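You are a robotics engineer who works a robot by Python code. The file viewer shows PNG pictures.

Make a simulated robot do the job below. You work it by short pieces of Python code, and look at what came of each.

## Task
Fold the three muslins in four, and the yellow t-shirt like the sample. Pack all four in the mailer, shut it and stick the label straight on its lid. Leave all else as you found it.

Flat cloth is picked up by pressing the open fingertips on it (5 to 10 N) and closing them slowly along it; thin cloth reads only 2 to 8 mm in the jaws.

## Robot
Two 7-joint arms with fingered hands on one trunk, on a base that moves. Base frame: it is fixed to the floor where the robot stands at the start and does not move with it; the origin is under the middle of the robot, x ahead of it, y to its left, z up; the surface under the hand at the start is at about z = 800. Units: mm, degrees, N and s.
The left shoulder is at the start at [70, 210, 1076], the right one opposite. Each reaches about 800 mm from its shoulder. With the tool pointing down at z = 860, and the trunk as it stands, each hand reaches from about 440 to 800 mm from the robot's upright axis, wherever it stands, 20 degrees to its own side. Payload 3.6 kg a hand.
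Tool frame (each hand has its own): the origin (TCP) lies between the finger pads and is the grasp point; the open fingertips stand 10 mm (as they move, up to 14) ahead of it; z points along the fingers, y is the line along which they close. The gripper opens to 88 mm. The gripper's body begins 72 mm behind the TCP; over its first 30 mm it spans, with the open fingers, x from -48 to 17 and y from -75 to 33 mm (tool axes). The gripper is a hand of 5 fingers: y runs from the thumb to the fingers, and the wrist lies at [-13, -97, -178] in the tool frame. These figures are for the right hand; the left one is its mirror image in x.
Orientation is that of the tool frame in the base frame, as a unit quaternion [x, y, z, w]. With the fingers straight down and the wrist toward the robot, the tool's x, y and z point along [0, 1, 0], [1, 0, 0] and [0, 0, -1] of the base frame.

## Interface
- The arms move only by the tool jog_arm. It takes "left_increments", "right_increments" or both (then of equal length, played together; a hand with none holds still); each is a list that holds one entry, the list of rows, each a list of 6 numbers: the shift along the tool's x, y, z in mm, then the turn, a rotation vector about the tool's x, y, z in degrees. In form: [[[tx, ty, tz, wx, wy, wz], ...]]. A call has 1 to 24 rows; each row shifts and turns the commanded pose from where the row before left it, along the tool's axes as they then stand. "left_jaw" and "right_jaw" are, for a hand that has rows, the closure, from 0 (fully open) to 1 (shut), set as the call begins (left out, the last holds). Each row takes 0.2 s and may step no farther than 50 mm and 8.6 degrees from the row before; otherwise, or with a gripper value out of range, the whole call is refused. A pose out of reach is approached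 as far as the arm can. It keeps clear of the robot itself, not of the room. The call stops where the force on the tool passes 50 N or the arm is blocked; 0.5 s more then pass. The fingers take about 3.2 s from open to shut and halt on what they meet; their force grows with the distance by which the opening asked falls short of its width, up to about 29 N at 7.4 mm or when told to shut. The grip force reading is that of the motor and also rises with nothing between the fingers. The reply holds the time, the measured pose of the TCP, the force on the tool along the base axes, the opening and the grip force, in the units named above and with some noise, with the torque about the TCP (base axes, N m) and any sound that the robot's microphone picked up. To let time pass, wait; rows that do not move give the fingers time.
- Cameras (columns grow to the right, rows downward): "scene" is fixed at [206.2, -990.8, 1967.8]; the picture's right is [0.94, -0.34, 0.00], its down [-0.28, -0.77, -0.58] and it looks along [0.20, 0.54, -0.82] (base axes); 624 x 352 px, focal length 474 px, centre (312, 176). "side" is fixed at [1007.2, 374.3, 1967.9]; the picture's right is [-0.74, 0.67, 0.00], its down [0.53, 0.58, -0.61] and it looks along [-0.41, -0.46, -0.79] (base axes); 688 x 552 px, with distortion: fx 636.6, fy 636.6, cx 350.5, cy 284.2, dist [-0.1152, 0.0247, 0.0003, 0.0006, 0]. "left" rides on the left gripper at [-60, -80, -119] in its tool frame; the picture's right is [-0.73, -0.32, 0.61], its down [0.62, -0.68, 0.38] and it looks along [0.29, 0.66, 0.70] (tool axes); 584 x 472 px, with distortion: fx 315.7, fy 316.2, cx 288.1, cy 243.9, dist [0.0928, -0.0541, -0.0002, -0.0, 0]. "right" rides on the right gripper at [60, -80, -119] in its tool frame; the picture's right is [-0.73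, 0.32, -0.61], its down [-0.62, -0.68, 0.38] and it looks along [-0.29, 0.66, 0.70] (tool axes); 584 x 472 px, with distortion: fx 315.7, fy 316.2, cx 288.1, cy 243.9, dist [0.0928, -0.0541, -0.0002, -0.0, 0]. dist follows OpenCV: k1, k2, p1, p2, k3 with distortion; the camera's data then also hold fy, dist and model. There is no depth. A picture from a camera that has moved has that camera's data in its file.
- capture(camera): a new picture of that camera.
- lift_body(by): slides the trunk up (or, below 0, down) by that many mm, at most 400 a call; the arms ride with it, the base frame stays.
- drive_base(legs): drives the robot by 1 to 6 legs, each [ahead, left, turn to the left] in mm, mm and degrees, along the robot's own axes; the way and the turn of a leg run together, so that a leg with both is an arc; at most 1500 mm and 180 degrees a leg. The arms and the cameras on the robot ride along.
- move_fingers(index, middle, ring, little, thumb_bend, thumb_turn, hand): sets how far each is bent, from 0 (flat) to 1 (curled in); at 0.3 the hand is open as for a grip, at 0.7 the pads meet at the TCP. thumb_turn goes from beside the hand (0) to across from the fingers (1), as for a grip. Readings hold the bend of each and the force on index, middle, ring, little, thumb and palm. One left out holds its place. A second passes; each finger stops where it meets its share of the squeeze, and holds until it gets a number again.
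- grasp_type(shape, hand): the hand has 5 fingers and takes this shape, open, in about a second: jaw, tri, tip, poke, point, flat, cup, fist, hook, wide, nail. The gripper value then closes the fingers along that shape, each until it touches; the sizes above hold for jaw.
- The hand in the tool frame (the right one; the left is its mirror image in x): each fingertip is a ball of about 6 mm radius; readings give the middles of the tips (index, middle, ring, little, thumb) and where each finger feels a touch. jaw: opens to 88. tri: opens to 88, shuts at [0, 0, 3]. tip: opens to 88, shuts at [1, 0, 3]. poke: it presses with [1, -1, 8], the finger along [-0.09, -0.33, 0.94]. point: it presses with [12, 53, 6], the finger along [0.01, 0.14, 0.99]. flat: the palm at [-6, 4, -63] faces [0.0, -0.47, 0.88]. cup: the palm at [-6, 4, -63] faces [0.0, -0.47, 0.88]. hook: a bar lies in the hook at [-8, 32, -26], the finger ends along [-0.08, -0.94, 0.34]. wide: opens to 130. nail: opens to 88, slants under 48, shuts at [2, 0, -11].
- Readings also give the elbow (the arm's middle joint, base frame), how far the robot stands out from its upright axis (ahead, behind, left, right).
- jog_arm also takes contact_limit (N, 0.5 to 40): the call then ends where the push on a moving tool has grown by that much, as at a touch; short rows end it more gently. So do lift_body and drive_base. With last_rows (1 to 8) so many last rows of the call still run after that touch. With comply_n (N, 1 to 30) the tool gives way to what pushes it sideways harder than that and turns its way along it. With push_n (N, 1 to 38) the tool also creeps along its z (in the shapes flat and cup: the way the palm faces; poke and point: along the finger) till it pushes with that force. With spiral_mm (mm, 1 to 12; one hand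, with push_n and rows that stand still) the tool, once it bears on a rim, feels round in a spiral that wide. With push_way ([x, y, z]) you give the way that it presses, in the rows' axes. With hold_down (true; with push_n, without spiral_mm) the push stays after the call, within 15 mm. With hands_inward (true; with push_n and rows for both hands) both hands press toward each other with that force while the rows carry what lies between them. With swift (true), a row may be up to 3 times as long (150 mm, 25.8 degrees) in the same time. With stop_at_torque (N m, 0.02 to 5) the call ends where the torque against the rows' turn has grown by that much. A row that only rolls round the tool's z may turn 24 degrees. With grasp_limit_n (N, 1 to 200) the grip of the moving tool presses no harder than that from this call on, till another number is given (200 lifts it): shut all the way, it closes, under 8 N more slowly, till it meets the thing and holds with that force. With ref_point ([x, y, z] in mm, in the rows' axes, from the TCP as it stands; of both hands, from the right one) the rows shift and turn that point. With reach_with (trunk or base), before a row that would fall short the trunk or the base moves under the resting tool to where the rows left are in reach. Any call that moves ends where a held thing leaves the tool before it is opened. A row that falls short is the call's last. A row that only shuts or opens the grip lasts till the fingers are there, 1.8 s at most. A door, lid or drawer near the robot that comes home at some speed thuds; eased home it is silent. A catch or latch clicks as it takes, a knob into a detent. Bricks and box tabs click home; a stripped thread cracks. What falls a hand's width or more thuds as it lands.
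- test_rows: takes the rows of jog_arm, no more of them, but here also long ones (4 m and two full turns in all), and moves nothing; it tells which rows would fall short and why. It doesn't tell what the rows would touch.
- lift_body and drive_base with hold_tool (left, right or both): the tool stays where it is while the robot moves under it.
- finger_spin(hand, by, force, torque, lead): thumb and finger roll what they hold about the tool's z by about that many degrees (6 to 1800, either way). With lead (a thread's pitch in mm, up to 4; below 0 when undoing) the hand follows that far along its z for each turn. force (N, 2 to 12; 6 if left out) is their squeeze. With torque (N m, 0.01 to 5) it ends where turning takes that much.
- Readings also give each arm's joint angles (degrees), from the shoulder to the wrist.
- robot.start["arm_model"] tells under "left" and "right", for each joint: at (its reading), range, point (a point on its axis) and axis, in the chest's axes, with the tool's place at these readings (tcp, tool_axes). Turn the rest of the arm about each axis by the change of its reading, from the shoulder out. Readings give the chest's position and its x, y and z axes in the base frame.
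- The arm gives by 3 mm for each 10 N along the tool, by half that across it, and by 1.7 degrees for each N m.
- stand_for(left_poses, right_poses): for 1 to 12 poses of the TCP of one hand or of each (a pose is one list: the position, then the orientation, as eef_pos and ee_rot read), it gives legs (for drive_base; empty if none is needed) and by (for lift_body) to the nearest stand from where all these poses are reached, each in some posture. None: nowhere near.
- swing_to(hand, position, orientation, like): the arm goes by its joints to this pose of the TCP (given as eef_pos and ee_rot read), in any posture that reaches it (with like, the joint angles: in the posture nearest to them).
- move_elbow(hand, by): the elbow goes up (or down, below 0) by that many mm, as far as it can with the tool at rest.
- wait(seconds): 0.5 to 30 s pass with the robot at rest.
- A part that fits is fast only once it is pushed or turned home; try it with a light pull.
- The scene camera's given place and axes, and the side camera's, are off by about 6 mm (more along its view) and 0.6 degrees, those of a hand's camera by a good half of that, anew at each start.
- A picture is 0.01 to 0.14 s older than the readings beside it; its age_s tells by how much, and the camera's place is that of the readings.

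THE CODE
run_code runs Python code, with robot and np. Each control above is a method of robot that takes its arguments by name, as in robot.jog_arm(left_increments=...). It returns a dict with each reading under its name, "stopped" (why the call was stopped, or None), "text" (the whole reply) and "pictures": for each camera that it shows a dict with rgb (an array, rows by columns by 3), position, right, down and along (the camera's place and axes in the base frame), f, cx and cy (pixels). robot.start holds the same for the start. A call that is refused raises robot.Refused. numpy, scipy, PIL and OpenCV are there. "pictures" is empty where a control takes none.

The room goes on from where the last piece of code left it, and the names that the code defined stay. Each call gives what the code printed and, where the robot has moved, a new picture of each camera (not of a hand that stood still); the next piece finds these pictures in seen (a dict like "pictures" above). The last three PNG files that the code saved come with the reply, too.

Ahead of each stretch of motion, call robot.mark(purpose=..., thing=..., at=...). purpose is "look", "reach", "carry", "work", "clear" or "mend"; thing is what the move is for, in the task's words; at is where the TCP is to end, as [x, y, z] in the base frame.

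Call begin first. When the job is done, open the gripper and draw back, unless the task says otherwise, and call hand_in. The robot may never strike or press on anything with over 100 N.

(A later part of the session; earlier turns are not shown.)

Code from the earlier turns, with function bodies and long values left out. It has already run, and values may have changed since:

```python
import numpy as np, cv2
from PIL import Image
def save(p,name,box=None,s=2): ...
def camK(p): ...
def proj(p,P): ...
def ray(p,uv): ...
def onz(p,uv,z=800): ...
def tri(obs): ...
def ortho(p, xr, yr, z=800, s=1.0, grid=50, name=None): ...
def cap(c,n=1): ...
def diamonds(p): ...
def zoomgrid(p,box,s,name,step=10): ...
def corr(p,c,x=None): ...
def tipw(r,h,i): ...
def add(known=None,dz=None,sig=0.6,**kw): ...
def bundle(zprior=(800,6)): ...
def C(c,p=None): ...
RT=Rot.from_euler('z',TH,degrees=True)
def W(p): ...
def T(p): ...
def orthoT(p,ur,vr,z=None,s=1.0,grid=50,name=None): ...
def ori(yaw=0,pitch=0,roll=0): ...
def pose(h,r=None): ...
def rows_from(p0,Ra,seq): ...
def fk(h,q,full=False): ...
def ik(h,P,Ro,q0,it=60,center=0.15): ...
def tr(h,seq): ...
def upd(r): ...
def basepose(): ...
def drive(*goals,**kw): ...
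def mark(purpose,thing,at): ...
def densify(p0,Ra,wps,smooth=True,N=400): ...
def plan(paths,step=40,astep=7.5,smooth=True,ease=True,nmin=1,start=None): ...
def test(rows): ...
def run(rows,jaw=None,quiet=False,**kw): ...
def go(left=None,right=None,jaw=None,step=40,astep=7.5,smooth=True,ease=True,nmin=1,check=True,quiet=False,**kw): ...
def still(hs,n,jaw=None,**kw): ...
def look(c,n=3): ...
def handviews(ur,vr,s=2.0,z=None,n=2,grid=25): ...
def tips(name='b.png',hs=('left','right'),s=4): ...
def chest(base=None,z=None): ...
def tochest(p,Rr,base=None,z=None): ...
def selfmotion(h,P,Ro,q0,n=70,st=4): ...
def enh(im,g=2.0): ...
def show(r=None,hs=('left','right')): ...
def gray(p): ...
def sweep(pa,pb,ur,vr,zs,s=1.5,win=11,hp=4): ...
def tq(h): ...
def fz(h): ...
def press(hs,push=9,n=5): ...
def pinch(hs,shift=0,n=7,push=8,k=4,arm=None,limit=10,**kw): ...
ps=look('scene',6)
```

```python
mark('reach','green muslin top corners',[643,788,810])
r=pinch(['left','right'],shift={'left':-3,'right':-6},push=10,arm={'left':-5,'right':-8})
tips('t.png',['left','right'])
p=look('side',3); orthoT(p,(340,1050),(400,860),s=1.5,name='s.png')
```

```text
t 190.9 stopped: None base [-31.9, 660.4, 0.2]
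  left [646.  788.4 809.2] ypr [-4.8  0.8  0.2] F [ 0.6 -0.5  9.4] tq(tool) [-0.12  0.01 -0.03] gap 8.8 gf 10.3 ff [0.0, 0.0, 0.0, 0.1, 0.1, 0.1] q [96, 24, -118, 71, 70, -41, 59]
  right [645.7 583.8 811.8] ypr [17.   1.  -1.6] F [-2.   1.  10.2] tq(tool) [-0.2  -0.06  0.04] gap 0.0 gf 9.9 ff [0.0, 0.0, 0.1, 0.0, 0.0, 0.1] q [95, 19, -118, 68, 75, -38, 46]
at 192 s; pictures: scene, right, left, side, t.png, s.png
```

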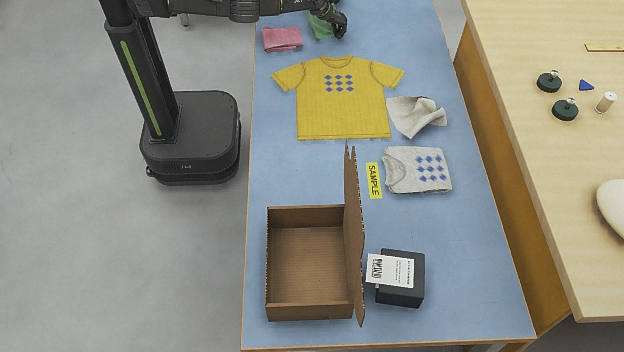

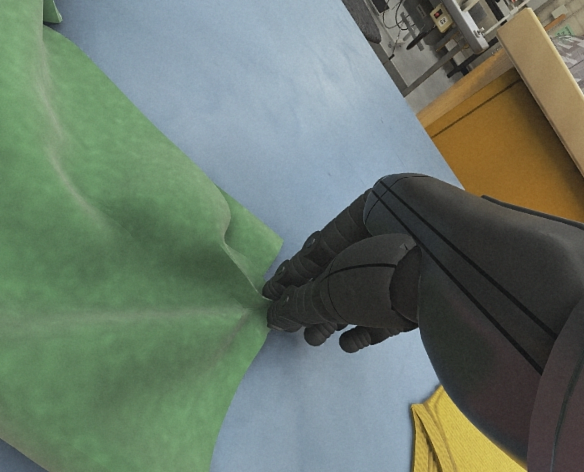

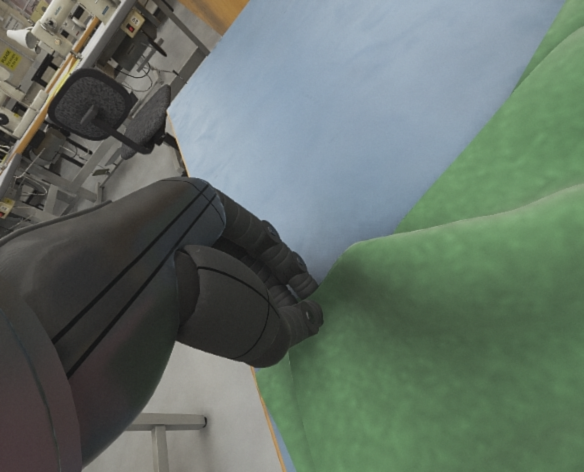

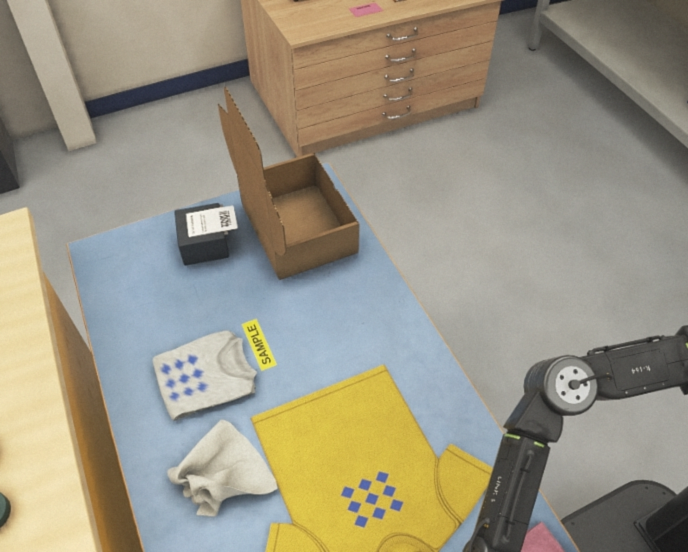

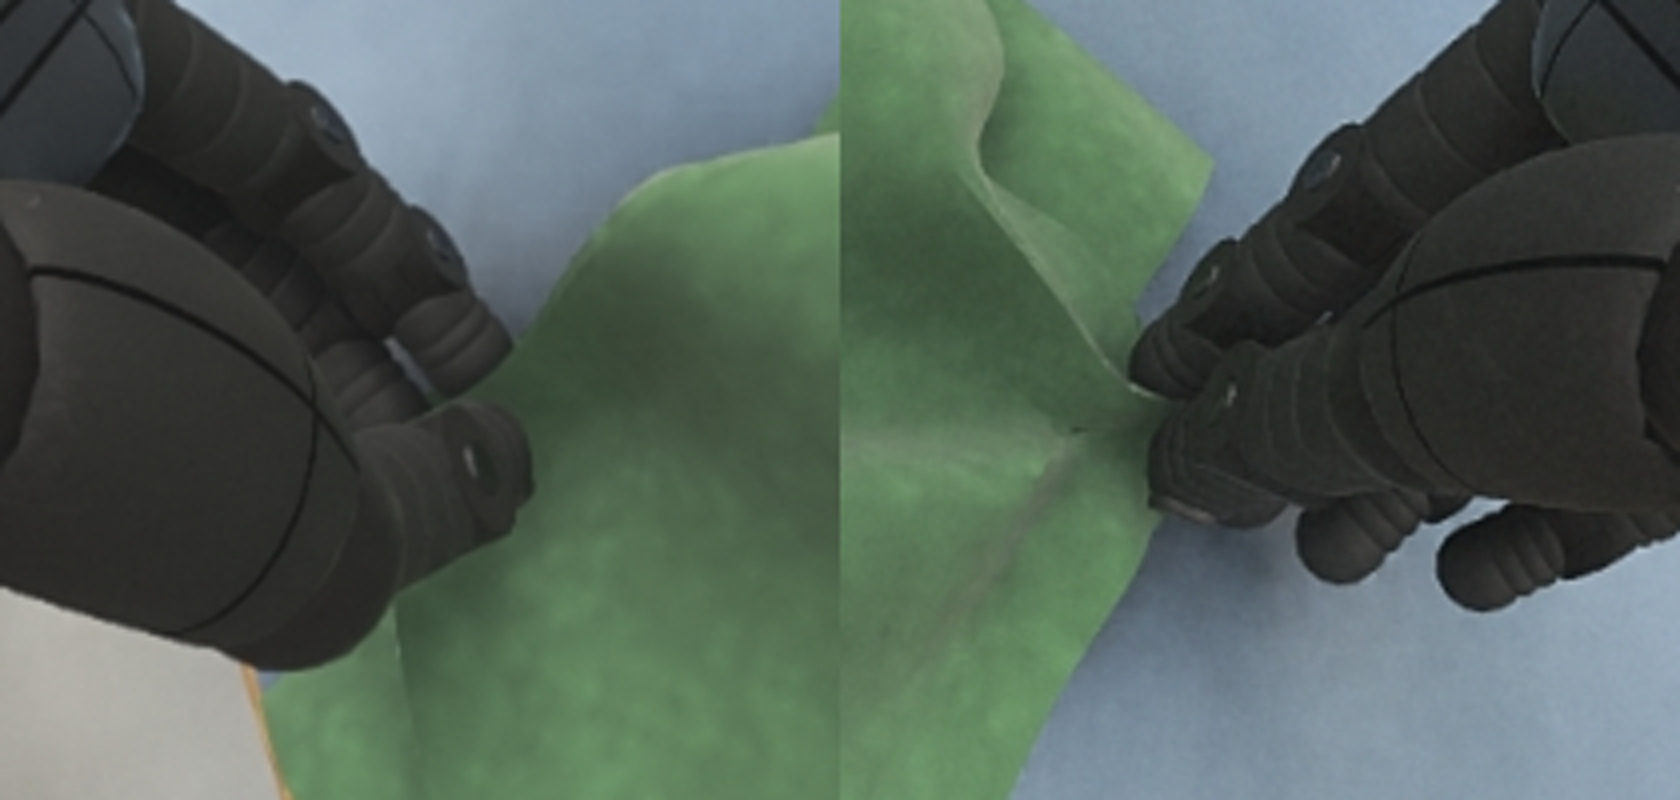

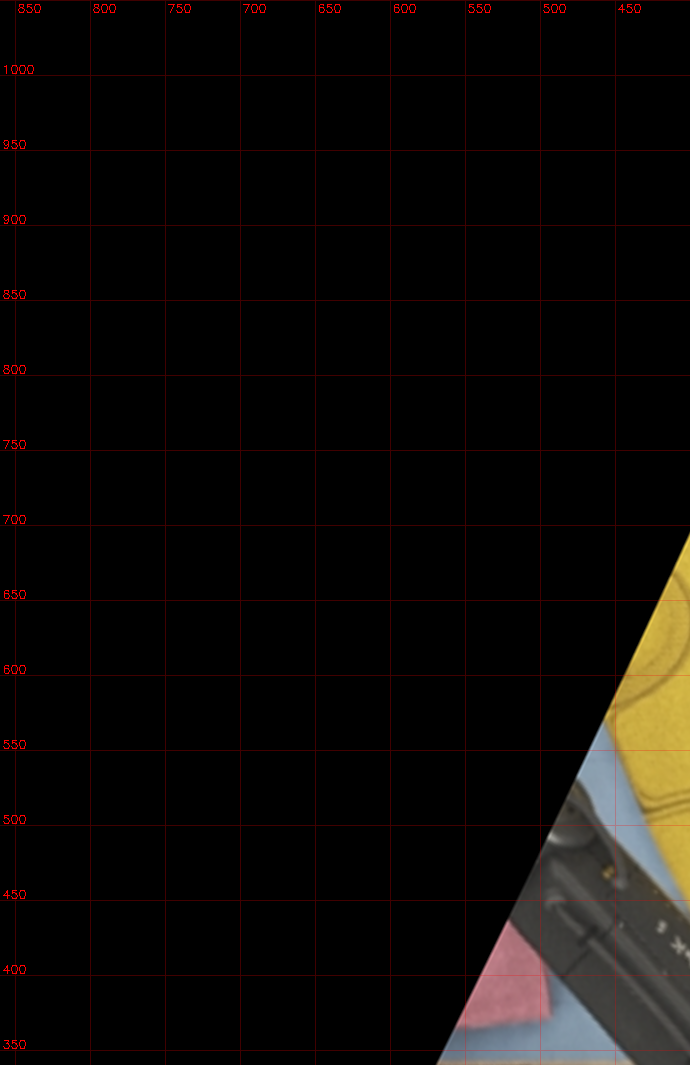

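```python
mark('work','green muslin top layer',[640,788,870])
r=run({'left':[[0,0,-1.2,0,0,0],[0,0,-1.0,0,0,0],[0,0,-0.6,0,0,0],[0]*6,[0]*6],'right':[[0,0,-1,0,0,0],[0,0,-1,0,0,0],[0]*6,[0]*6,[0]*6]},jaw=1,grasp_limit_n=12)
pl,Rl=pose('left');pr,Rr=pose('right')
r=go(left=[([632,788,865],Rl)],right=[([632,580,865],Rr)],step=20)
handviews((450,800),(480,860),s=1.8)
```

```text
t 193.5 stopped: None base [-31.8, 660.5, 0.1]
  left [645.7 788.2 809.8] ypr [-4.8  0.6  0.1] F [-1.1 -0.1  5.3] tq(tool) [-0.05  0.03 -0.02] gap 6.3 gf 12.2 ff [0.1, 0.0, 0.1, 0.1, 0.1, 0.0] q [96, 24, -118, 71, 70, -42, 59]
  right [646.9 583.1 811.9] ypr [17.   0.8 -1.3] F [ 0.1 -0.2  6.8] tq(tool) [-0.08 -0.11  0.1 ] gap 0.0 gf 12.1 ff [0.0, 0.1, 0.1, 0.0, 0.0, 0.0] q [95, 19, -117, 67, 76, -38, 45]
t 195.1 stopped: None base [-31.8, 660.5, 0.2]
  left [632.2 787.9 861.8] ypr [-4.8  0.4  0.2] F [ 0.3 -0.9 -0.8] tq(tool) [-0.    0.1  -0.03] gap 3.8 gf 12.3 ff [0.1, 0.0, 0.0, 0.0, 0.0, 0.0] q [102, 28, -116, 79, 72, -48, 58]
  right [631.9 580.  861.6] ypr [17.   0.5 -1.5] F [-1.2  0.8 -0.3] tq(tool) [-0.11 -0.13  0.08] gap 0.0 gf 11.5 ff [0.0, 0.1, 0.0, 0.0, 0.1, 0.1] q [101, 23, -115, 76, 76, -44, 47]
at 196 s; pictures: scene, right, left, side, a.png
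```

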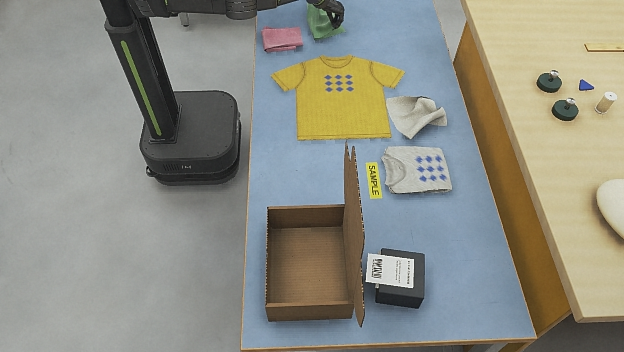

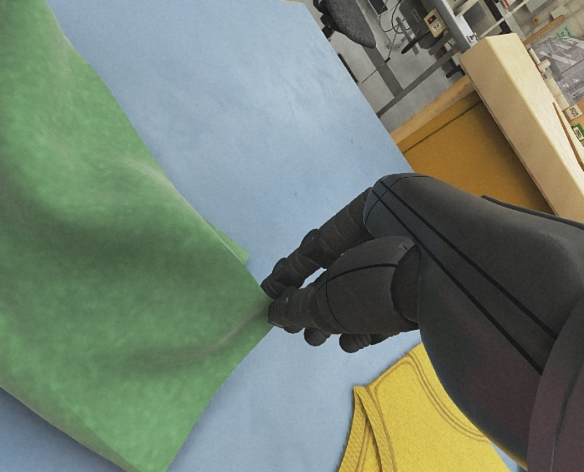

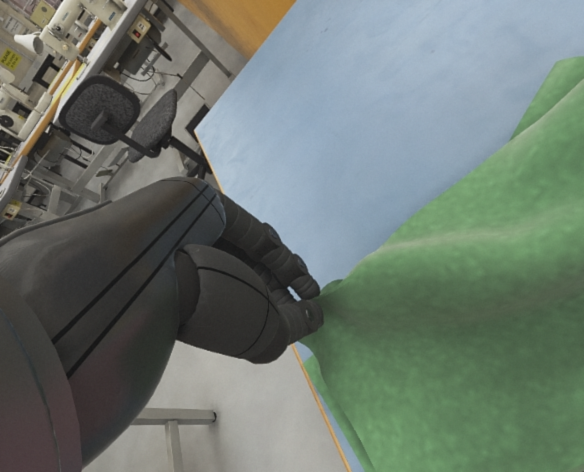

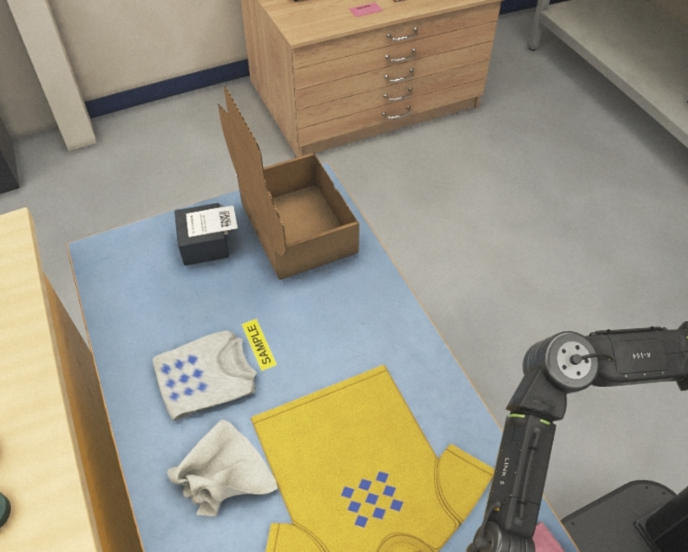

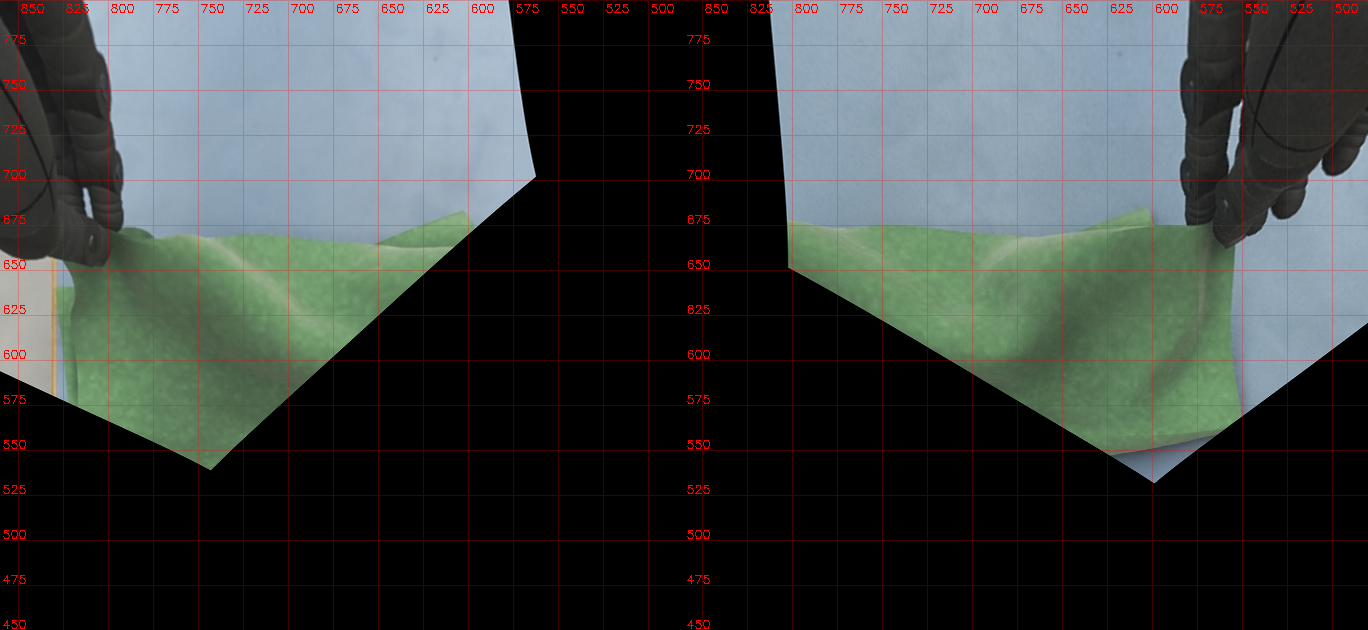

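```python
L=[([622,786,960],ori(-5,8)),([640,782,1075],ori(-5,20))]
Rg=[([622,564,960],ori(12,8)),([640,552,1075],ori(10,20))]
rows=plan({'left':L,'right':Rg},step=28)
if test(rows):
    mark('mend','green muslin',[640,782,1075])
    r=run(rows)
    r=upd(robot.wait(seconds=1.0))
    p=look('scene',3);save(p,'s.png',(240,0,440,110),6)
    pl,pr=look('left',2),look('right',2)
    save(np.hstack([pl['rgb'],pr['rgb']]),'a.png',None,1.4)
```

```text
t 200.0 stopped: None base [-31.8, 660.5, 0.2]
  left [ 639.5  782.7 1075.7] ypr [-5.2 19.9  0. ] F [-0.2 -2.4  0.5] tq(tool) [ 0.03  0.17 -0.09] gap 3.8 gf 11.4 ff [0.1, 0.0, 0.0, 0.0, 0.0, 0.1] q [121, 33, -111, 87, 68, -52, 62]
  right [ 639.4  552.3 1075.3] ypr [10.  19.9  0. ] F [-1.1  0.8 -0.1] tq(tool) [-0.08  0.03  0.06] gap 0.0 gf 12.3 ff [0.1, 0.0, 0.0, 0.0, 0.0, 0.0] q [121, 32, -111, 87, 70, -48, 58]
at 202 s; pictures: scene, right, left, side, s.png, a.png
```

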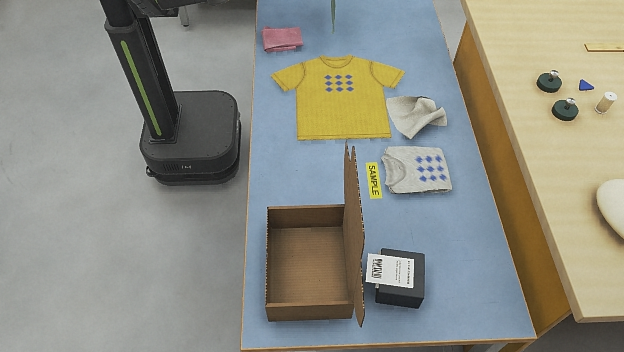

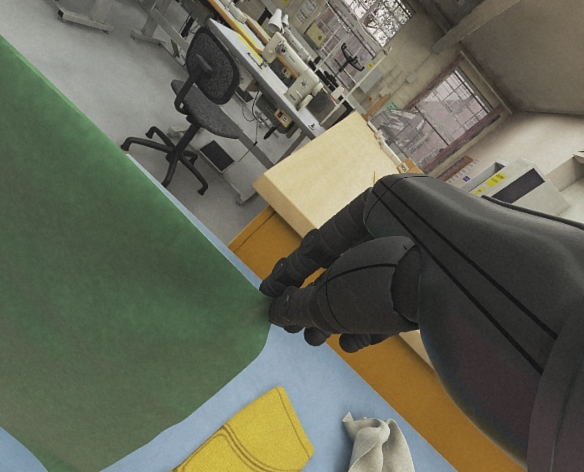

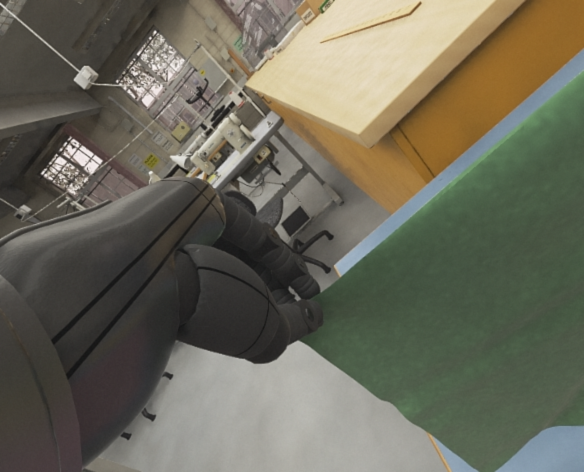

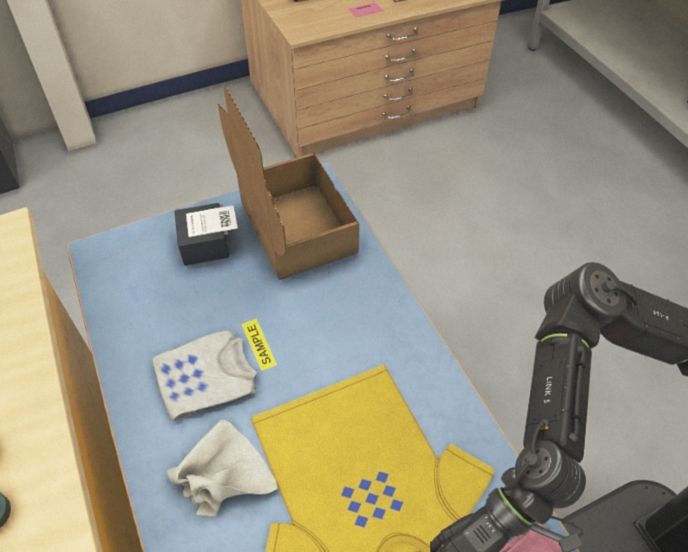

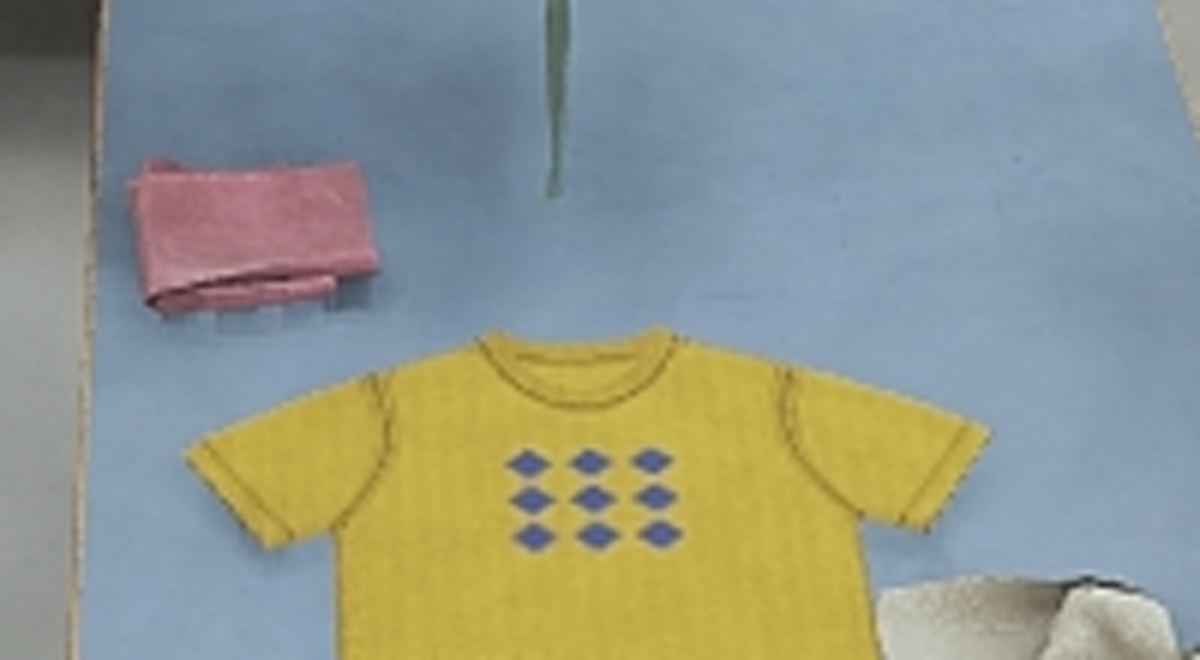

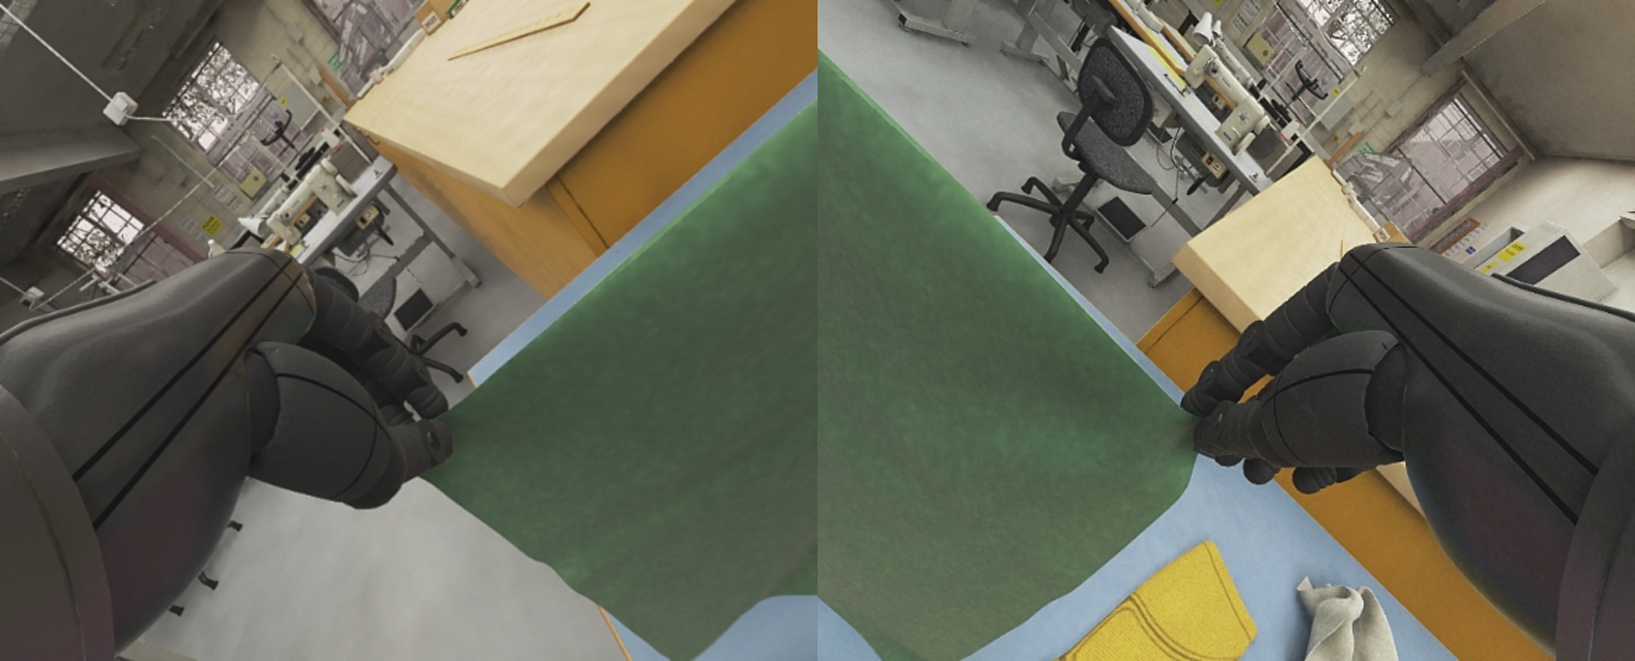

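```python
def planeview(p,o,ex,ey,xr,yr,s=2.0,grid=25,name=None):
    """view on plane through o (table frame) with axes ex (right), ey (up)"""
    o,ex,ey=map(lambda a:np.array(a,float),(o,ex,ey))
    xs=np.arange(xr[0],xr[1],1/s*np.sign(xr[1]-xr[0]));ys=np.arange(yr[1],yr[0],-1/s)
    X,Y=np.meshgrid(xs,ys);P=o+X[...,None]*ex+Y[...,None]*ey
    Pb=RT.apply(P.reshape(-1,3))
    uv=proj(p,Pb).reshape(X.shape+(2,)).astype(np.float32)
    dep=((Pb-p['position'])@p['along']).reshape(X.shape)
    im=cv2.remap(p['rgb'],uv[...,0],uv[...,1],cv2.INTER_CUBIC);im[dep<10]=0
    ov=im.copy()
    for x in np.arange(np.ceil(min(xr)/grid)*grid,max(xr),grid):
        c=int(abs(x-xr[0])*s);cv2.line(ov,(c,0),(c,im.shape[0]),(255,0,0),1);cv2.putText(im,str(int(x)),(c+1,12),0,0.36,(255,0,0));cv2.putText(ov,str(int(x)),(c+1,12),0,0.36,(255,0,0))
    for y in np.arange(np.ceil(yr[0]/grid)*grid,yr[1],grid):
        c=int((yr[1]-y)*s);cv2.line(ov,(0,c),(im.shape[1],c),(255,0,0),1);cv2.putText(im,str(int(y)),(1,c-1),0,0.36,(255,0,0));cv2.putText(ov,str(int(y)),(1,c-1),0,0.36,(255,0,0))
    im=(0.7*im+0.3*ov).astype(np.uint8)
    if name: Image.fromarray(im).save(name)
    return im
a_=planeview(pl,[637,0,0],[0,1,0],[0,0,1],(840,500),(770,1110),s=2)
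b_=planeview(pr,[637,0,0],[0,1,0],[0,0,1],(840,500),(770,1110),s=2)
Image.fromarray(np.hstack([a_,b_])).save('a.png')
```

```text
at 202 s; pictures: a.png
```

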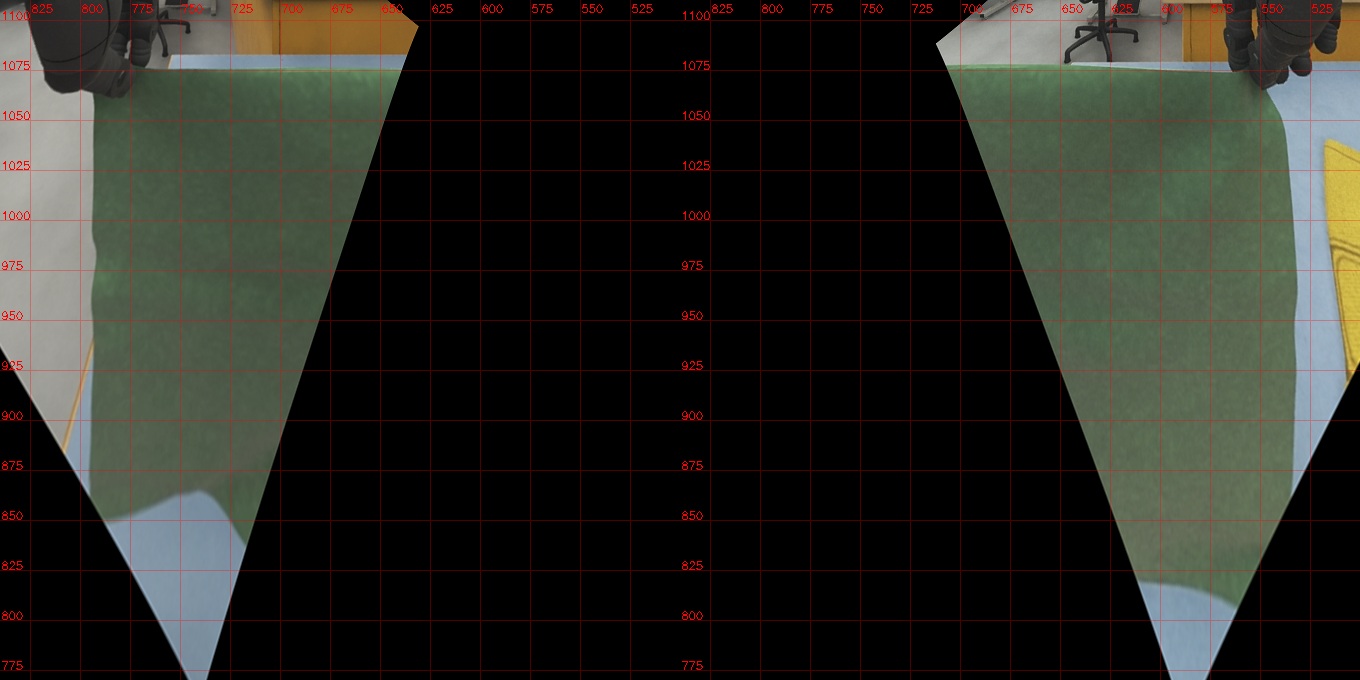

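```python
C_,v_=ray(p,(332.2,33.0));C_=T(C_);v_=T(v_[0]);print('BR corner',C_+v_*(533-C_[1])/v_[1])
def both(wps,vl,vr,yl=-5,yr=10):
    return {'left':[([u,vl,z],ori(yl,pt)) for u,z,pt in wps],'right':[([u,vr,z],ori(yr,pt)) for u,z,pt in wps]}
rows=plan(both([(690,1070,20),(692,1052,19),(640,1005,14),(560,938,8)],782.5,552.3),step=18)
if test(rows):
    mark('work','green muslin',[560,782,938])
    r=run(rows)
    p=look('scene',3);save(p,'s.png',(260,0,400,70),8);orthoT(p,(480,800),(480,840),s=2.5,grid=25,name='b.png')
    pl,pr=handviews((450,800),(480,860),s=1.8)
```

```text
BR corner [626.55004731 533.         848.65595694]
t 209.8 stopped: None base [-31.8, 660.5, 0.2]
  left [560.1 782.1 937.8] ypr [-4.9  8.4  0. ] F [-0.2 -2.   1.4] tq(tool) [ 0.1   0.12 -0.05] gap 3.8 gf 12.3 ff [0.0, 0.0, 0.0, 0.0, 0.0, 0.0] q [114, 38, -116, 106, 60, -56, 77]
  right [560.  551.4 937.3] ypr [10.   8.5  0.1] F [-0.6  1.9  0. ] tq(tool) [-0.04 -0.08  0.06] gap 0.0 gf 12.0 ff [0.0, 0.1, 0.0, 0.0, 0.1, 0.0] q [114, 38, -116, 106, 61, -52, 73]
at 211 s; pictures: scene, right, left, side, s.png, b.png, a.png
```

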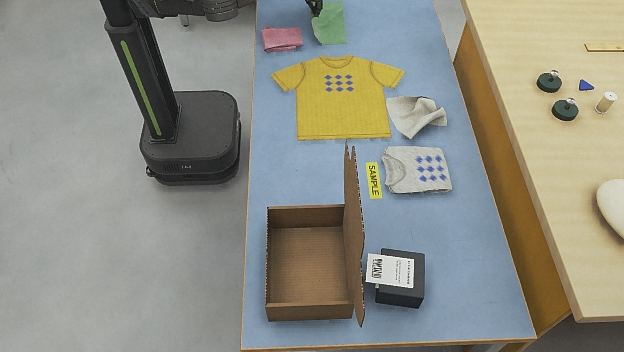

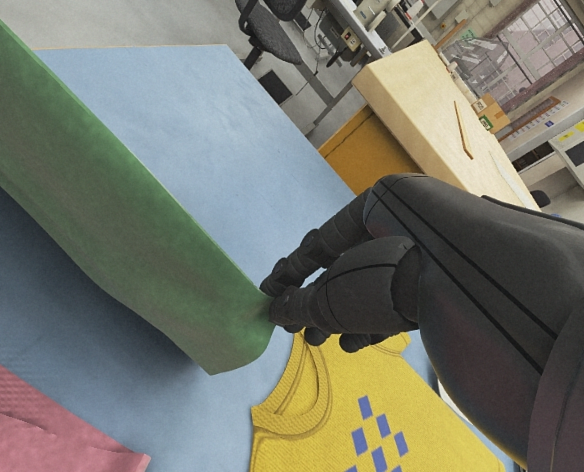

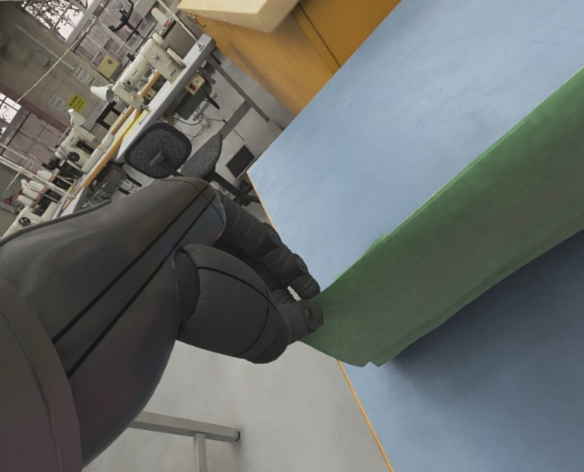

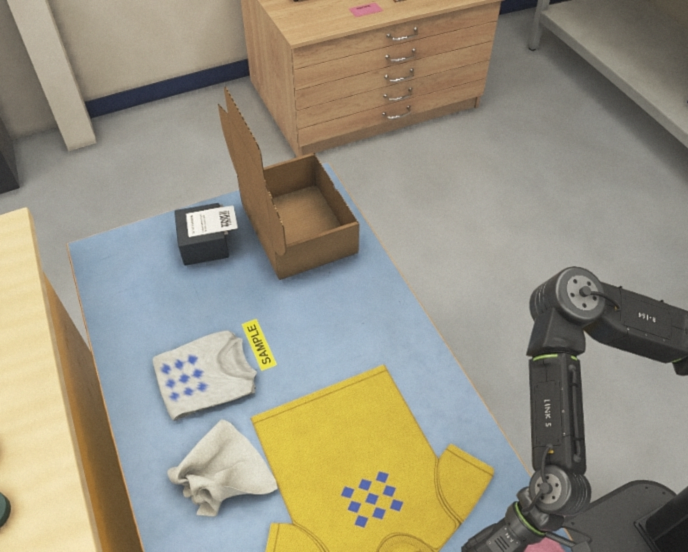

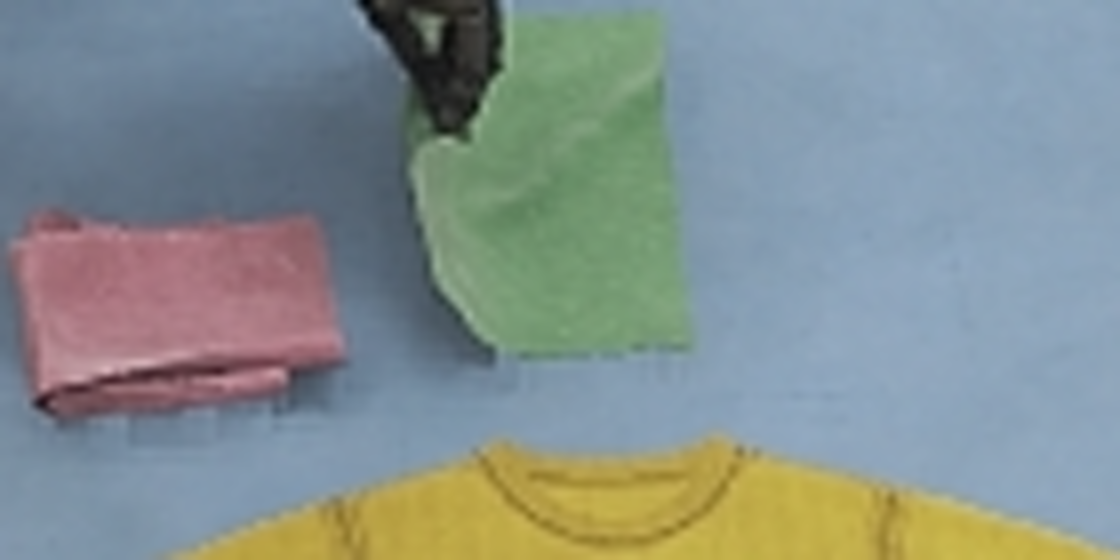

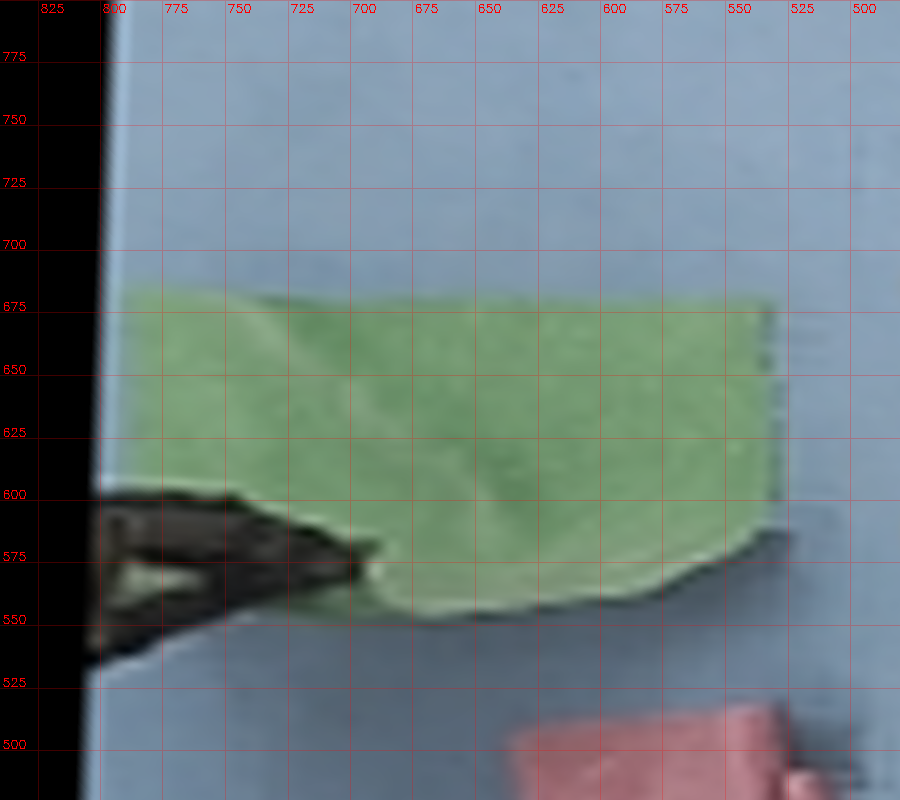

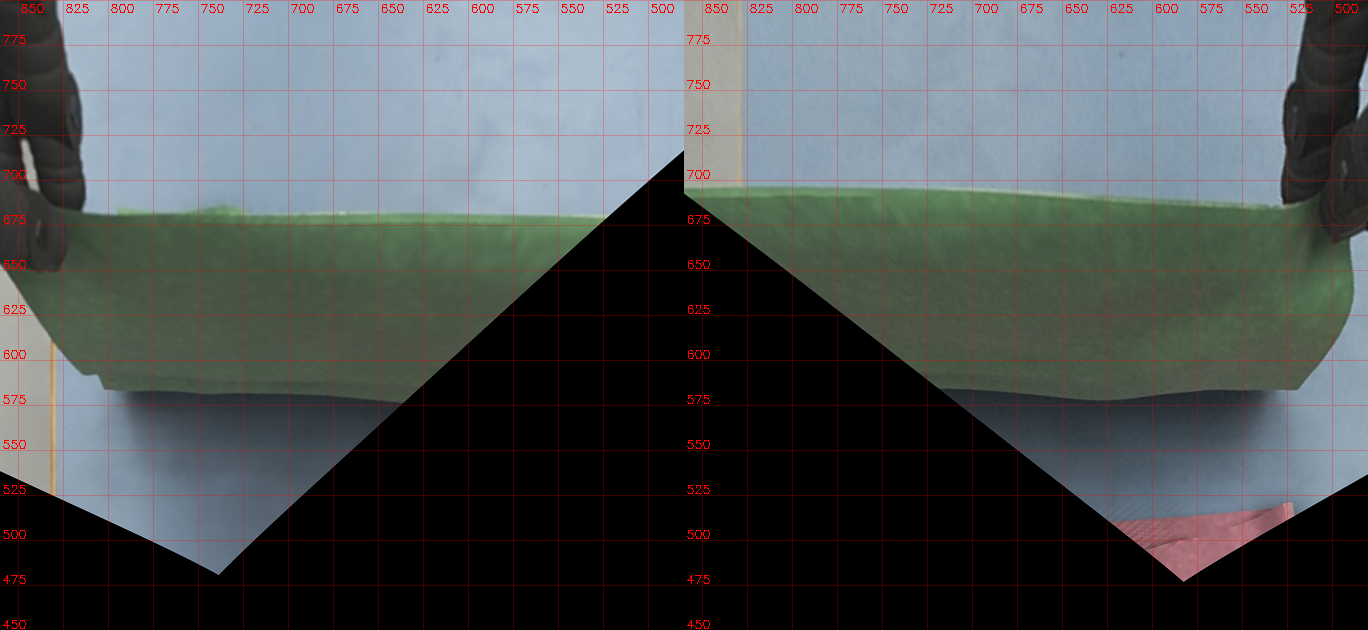

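```python
rows=plan(both([(562,914,6),(610,862,3),(654,821,0)],780,551),step=16)
if test(rows):
    mark('work','green muslin',[654,780,821])
    r=run(rows)
    p=look('scene',3);save(p,'s.png',(260,0,400,70),8)
    pl,pr=handviews((500,750),(500,830),s=2.4)
    save(np.hstack([pl['rgb'],pr['rgb']]),'b.png',None,1.4)
```

```text
t 214.8 stopped: None base [-31.8, 660.5, 0.2]
  left [653.8 779.3 820.4] ypr [-5.1 -0.4 -0.2] F [-0.6 -1.5 -0.6] tq(tool) [-0.1   0.12 -0.06] gap 3.8 gf 12.2 ff [0.0, 0.0, 0.0, 0.0, 0.0, 0.1] q [96, 22, -117, 68, 74, -43, 54]
  right [654.3 551.2 820.6] ypr [10.1 -0.4 -0.1] F [-1.5  1.6 -0.1] tq(tool) [-0.18 -0.19  0.08] gap 0.0 gf 12.3 ff [0.0, 0.1, 0.0, 0.0, 0.0, 0.0] q [96, 22, -118, 67, 78, -41, 48]
at 215 s; pictures: scene, right, left, side, s.png, a.png, b.png
```

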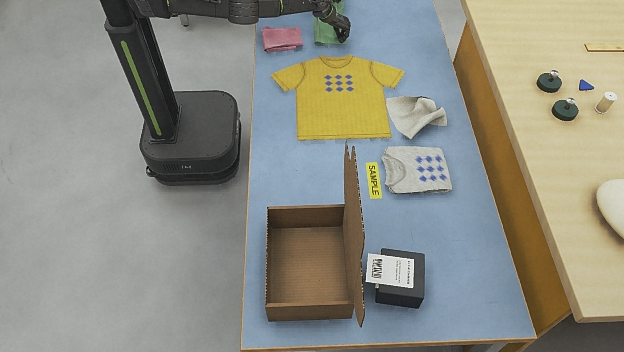

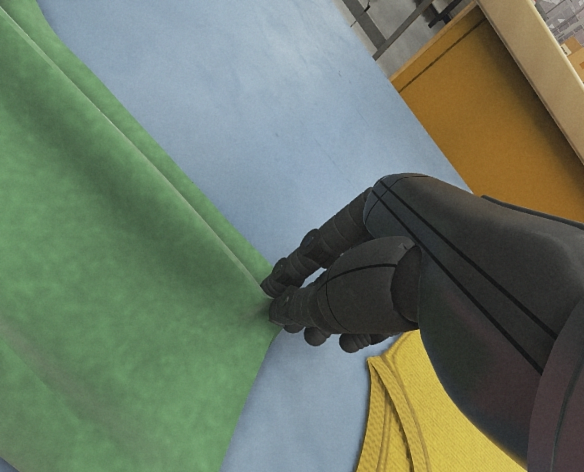

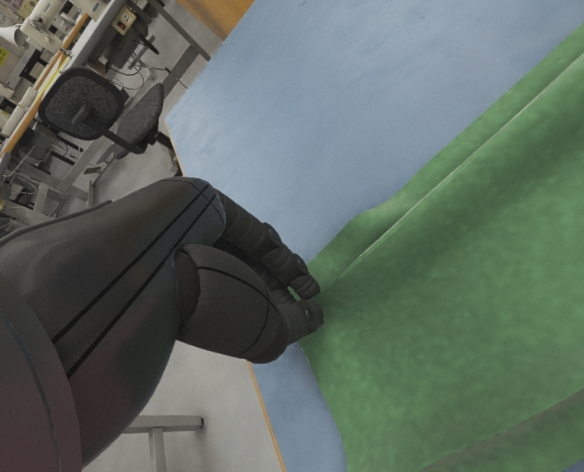

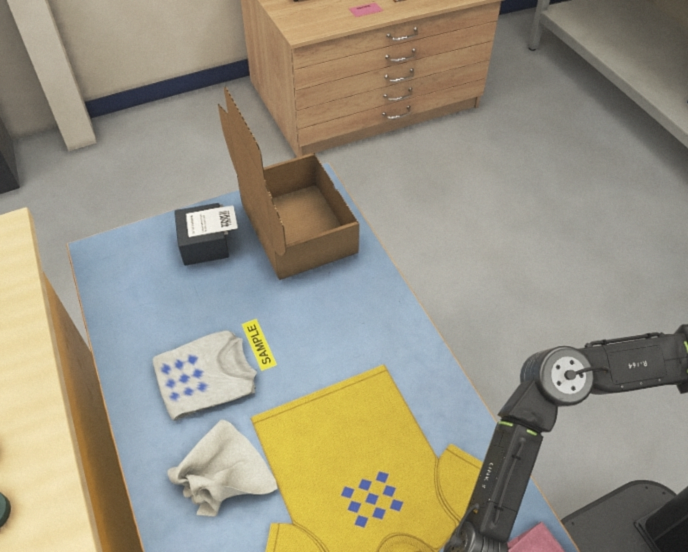

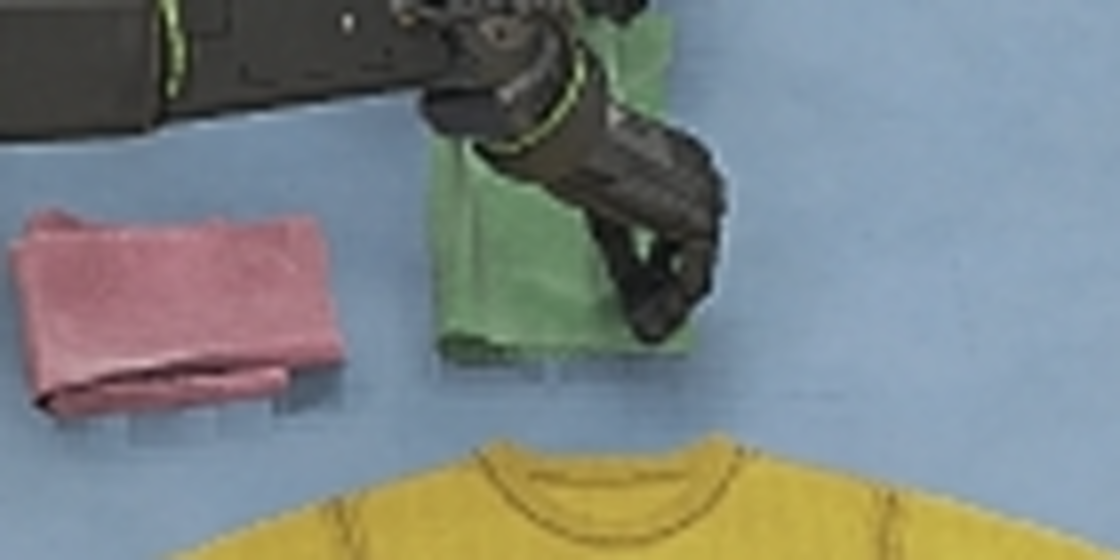

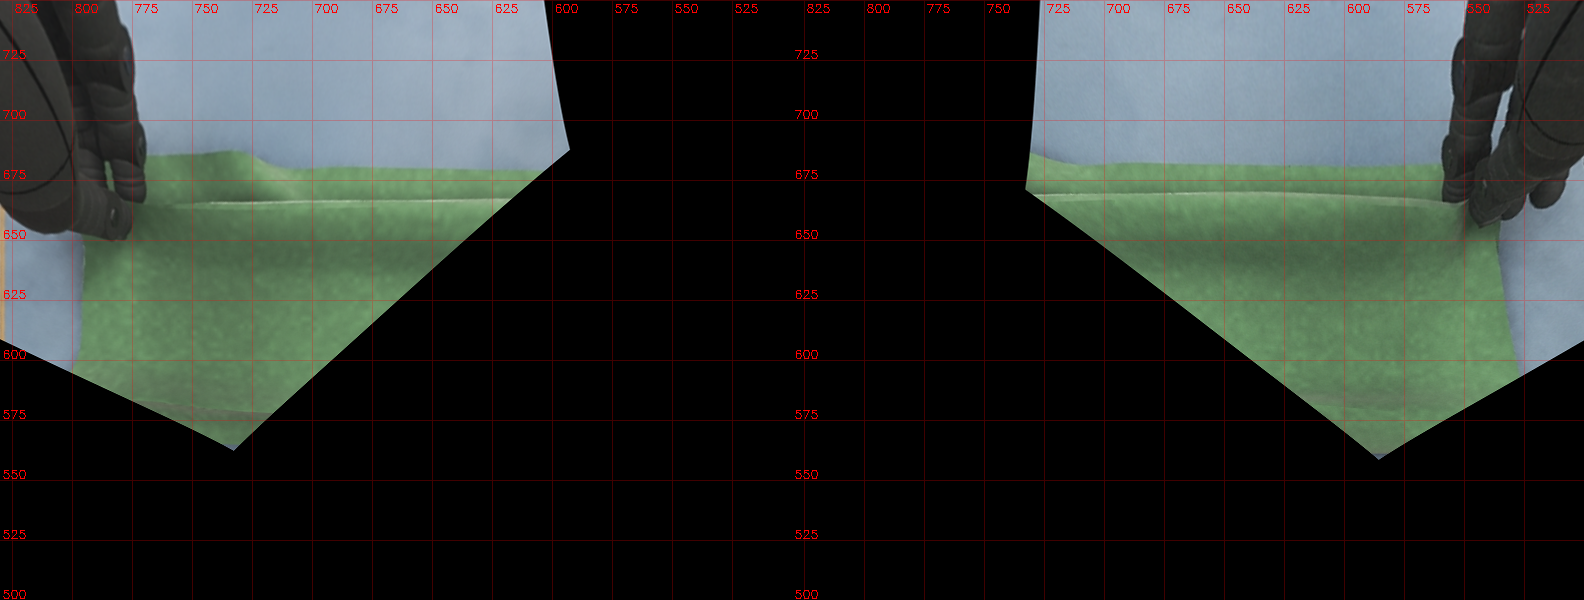

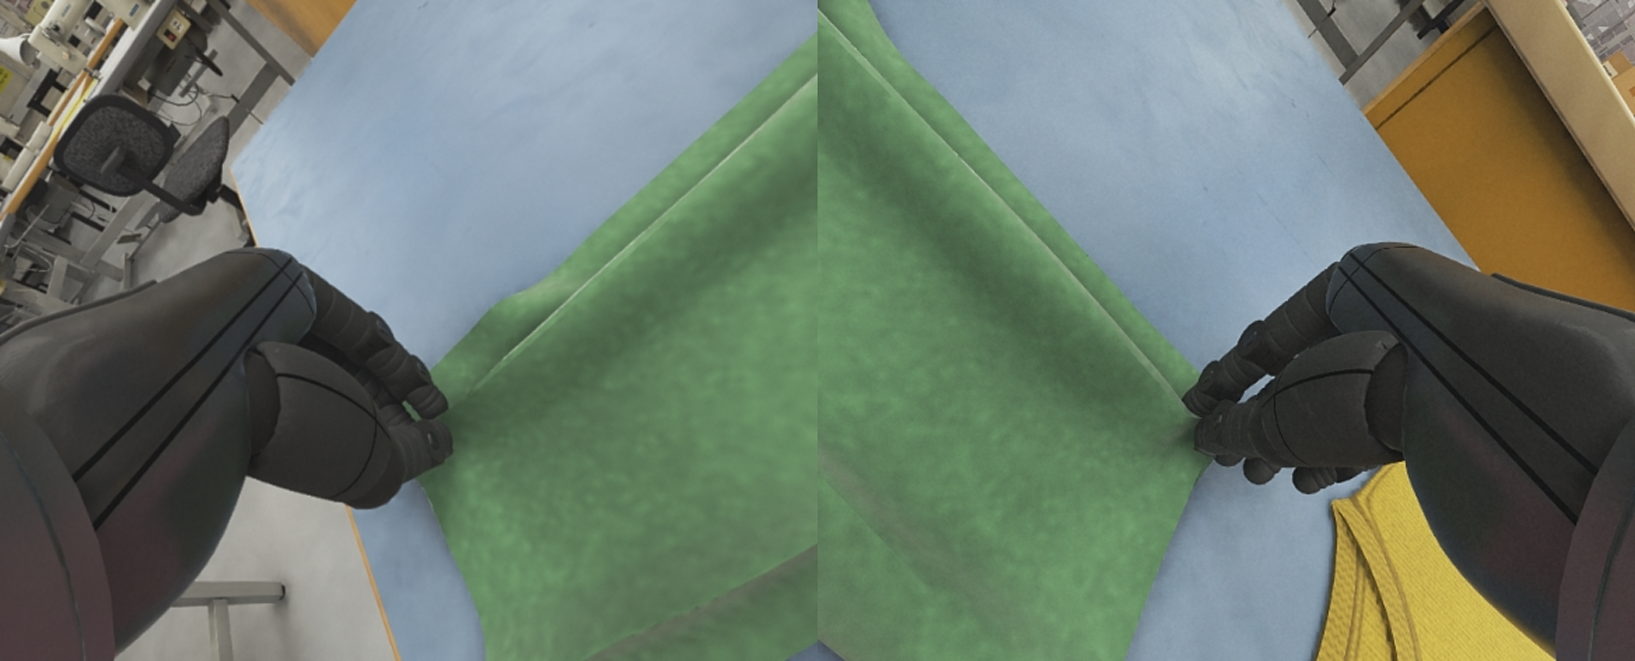

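```python
rows=plan(both([(671,822,-4),(668,819,-5)],779,551),step=8)
mark('work','green muslin',[668,779,819])
r=run(rows,quiet=True)
mark('clear','green muslin',[668,779,850])
r=still(['left','right'],4,jaw=0.7,quiet=True)
r=run(plan(both([(670,850,-2)],779,551),step=15))
p=look('scene',3);save(p,'s.png',(260,0,400,70),8)
pl,pr=handviews((500,750),(500,830),s=2.4)
save(np.hstack([pl['rgb'],pr['rgb']]),'b.png',None,1.4)
```

```text
t 219.9 stopped: None base [-31.8, 660.5, 0.2]
  left [669.8 778.9 850. ] ypr [-5.1 -2.3  0. ] F [-0.4 -0.1 -0.7] tq(tool) [-0.09  0.01  0.02] gap 25.2 gf 0.2 ff [0.1, 0.0, 0.0, 0.1, 0.0, 0.0] q [97, 20, -113, 60, 82, -48, 44]
  right [669.7 550.7 850. ] ypr [10.1 -2.1  0.2] F [-0.8  0.8 -0.4] tq(tool) [-0.12 -0.12  0.08] gap 24.5 gf 0.1 ff [0.1, 0.0, 0.0, 0.1, 0.0, 0.0] q [97, 20, -113, 60, 85, -46, 38]
at 220 s; pictures: scene, right, left, side, s.png, a.png, b.png
```

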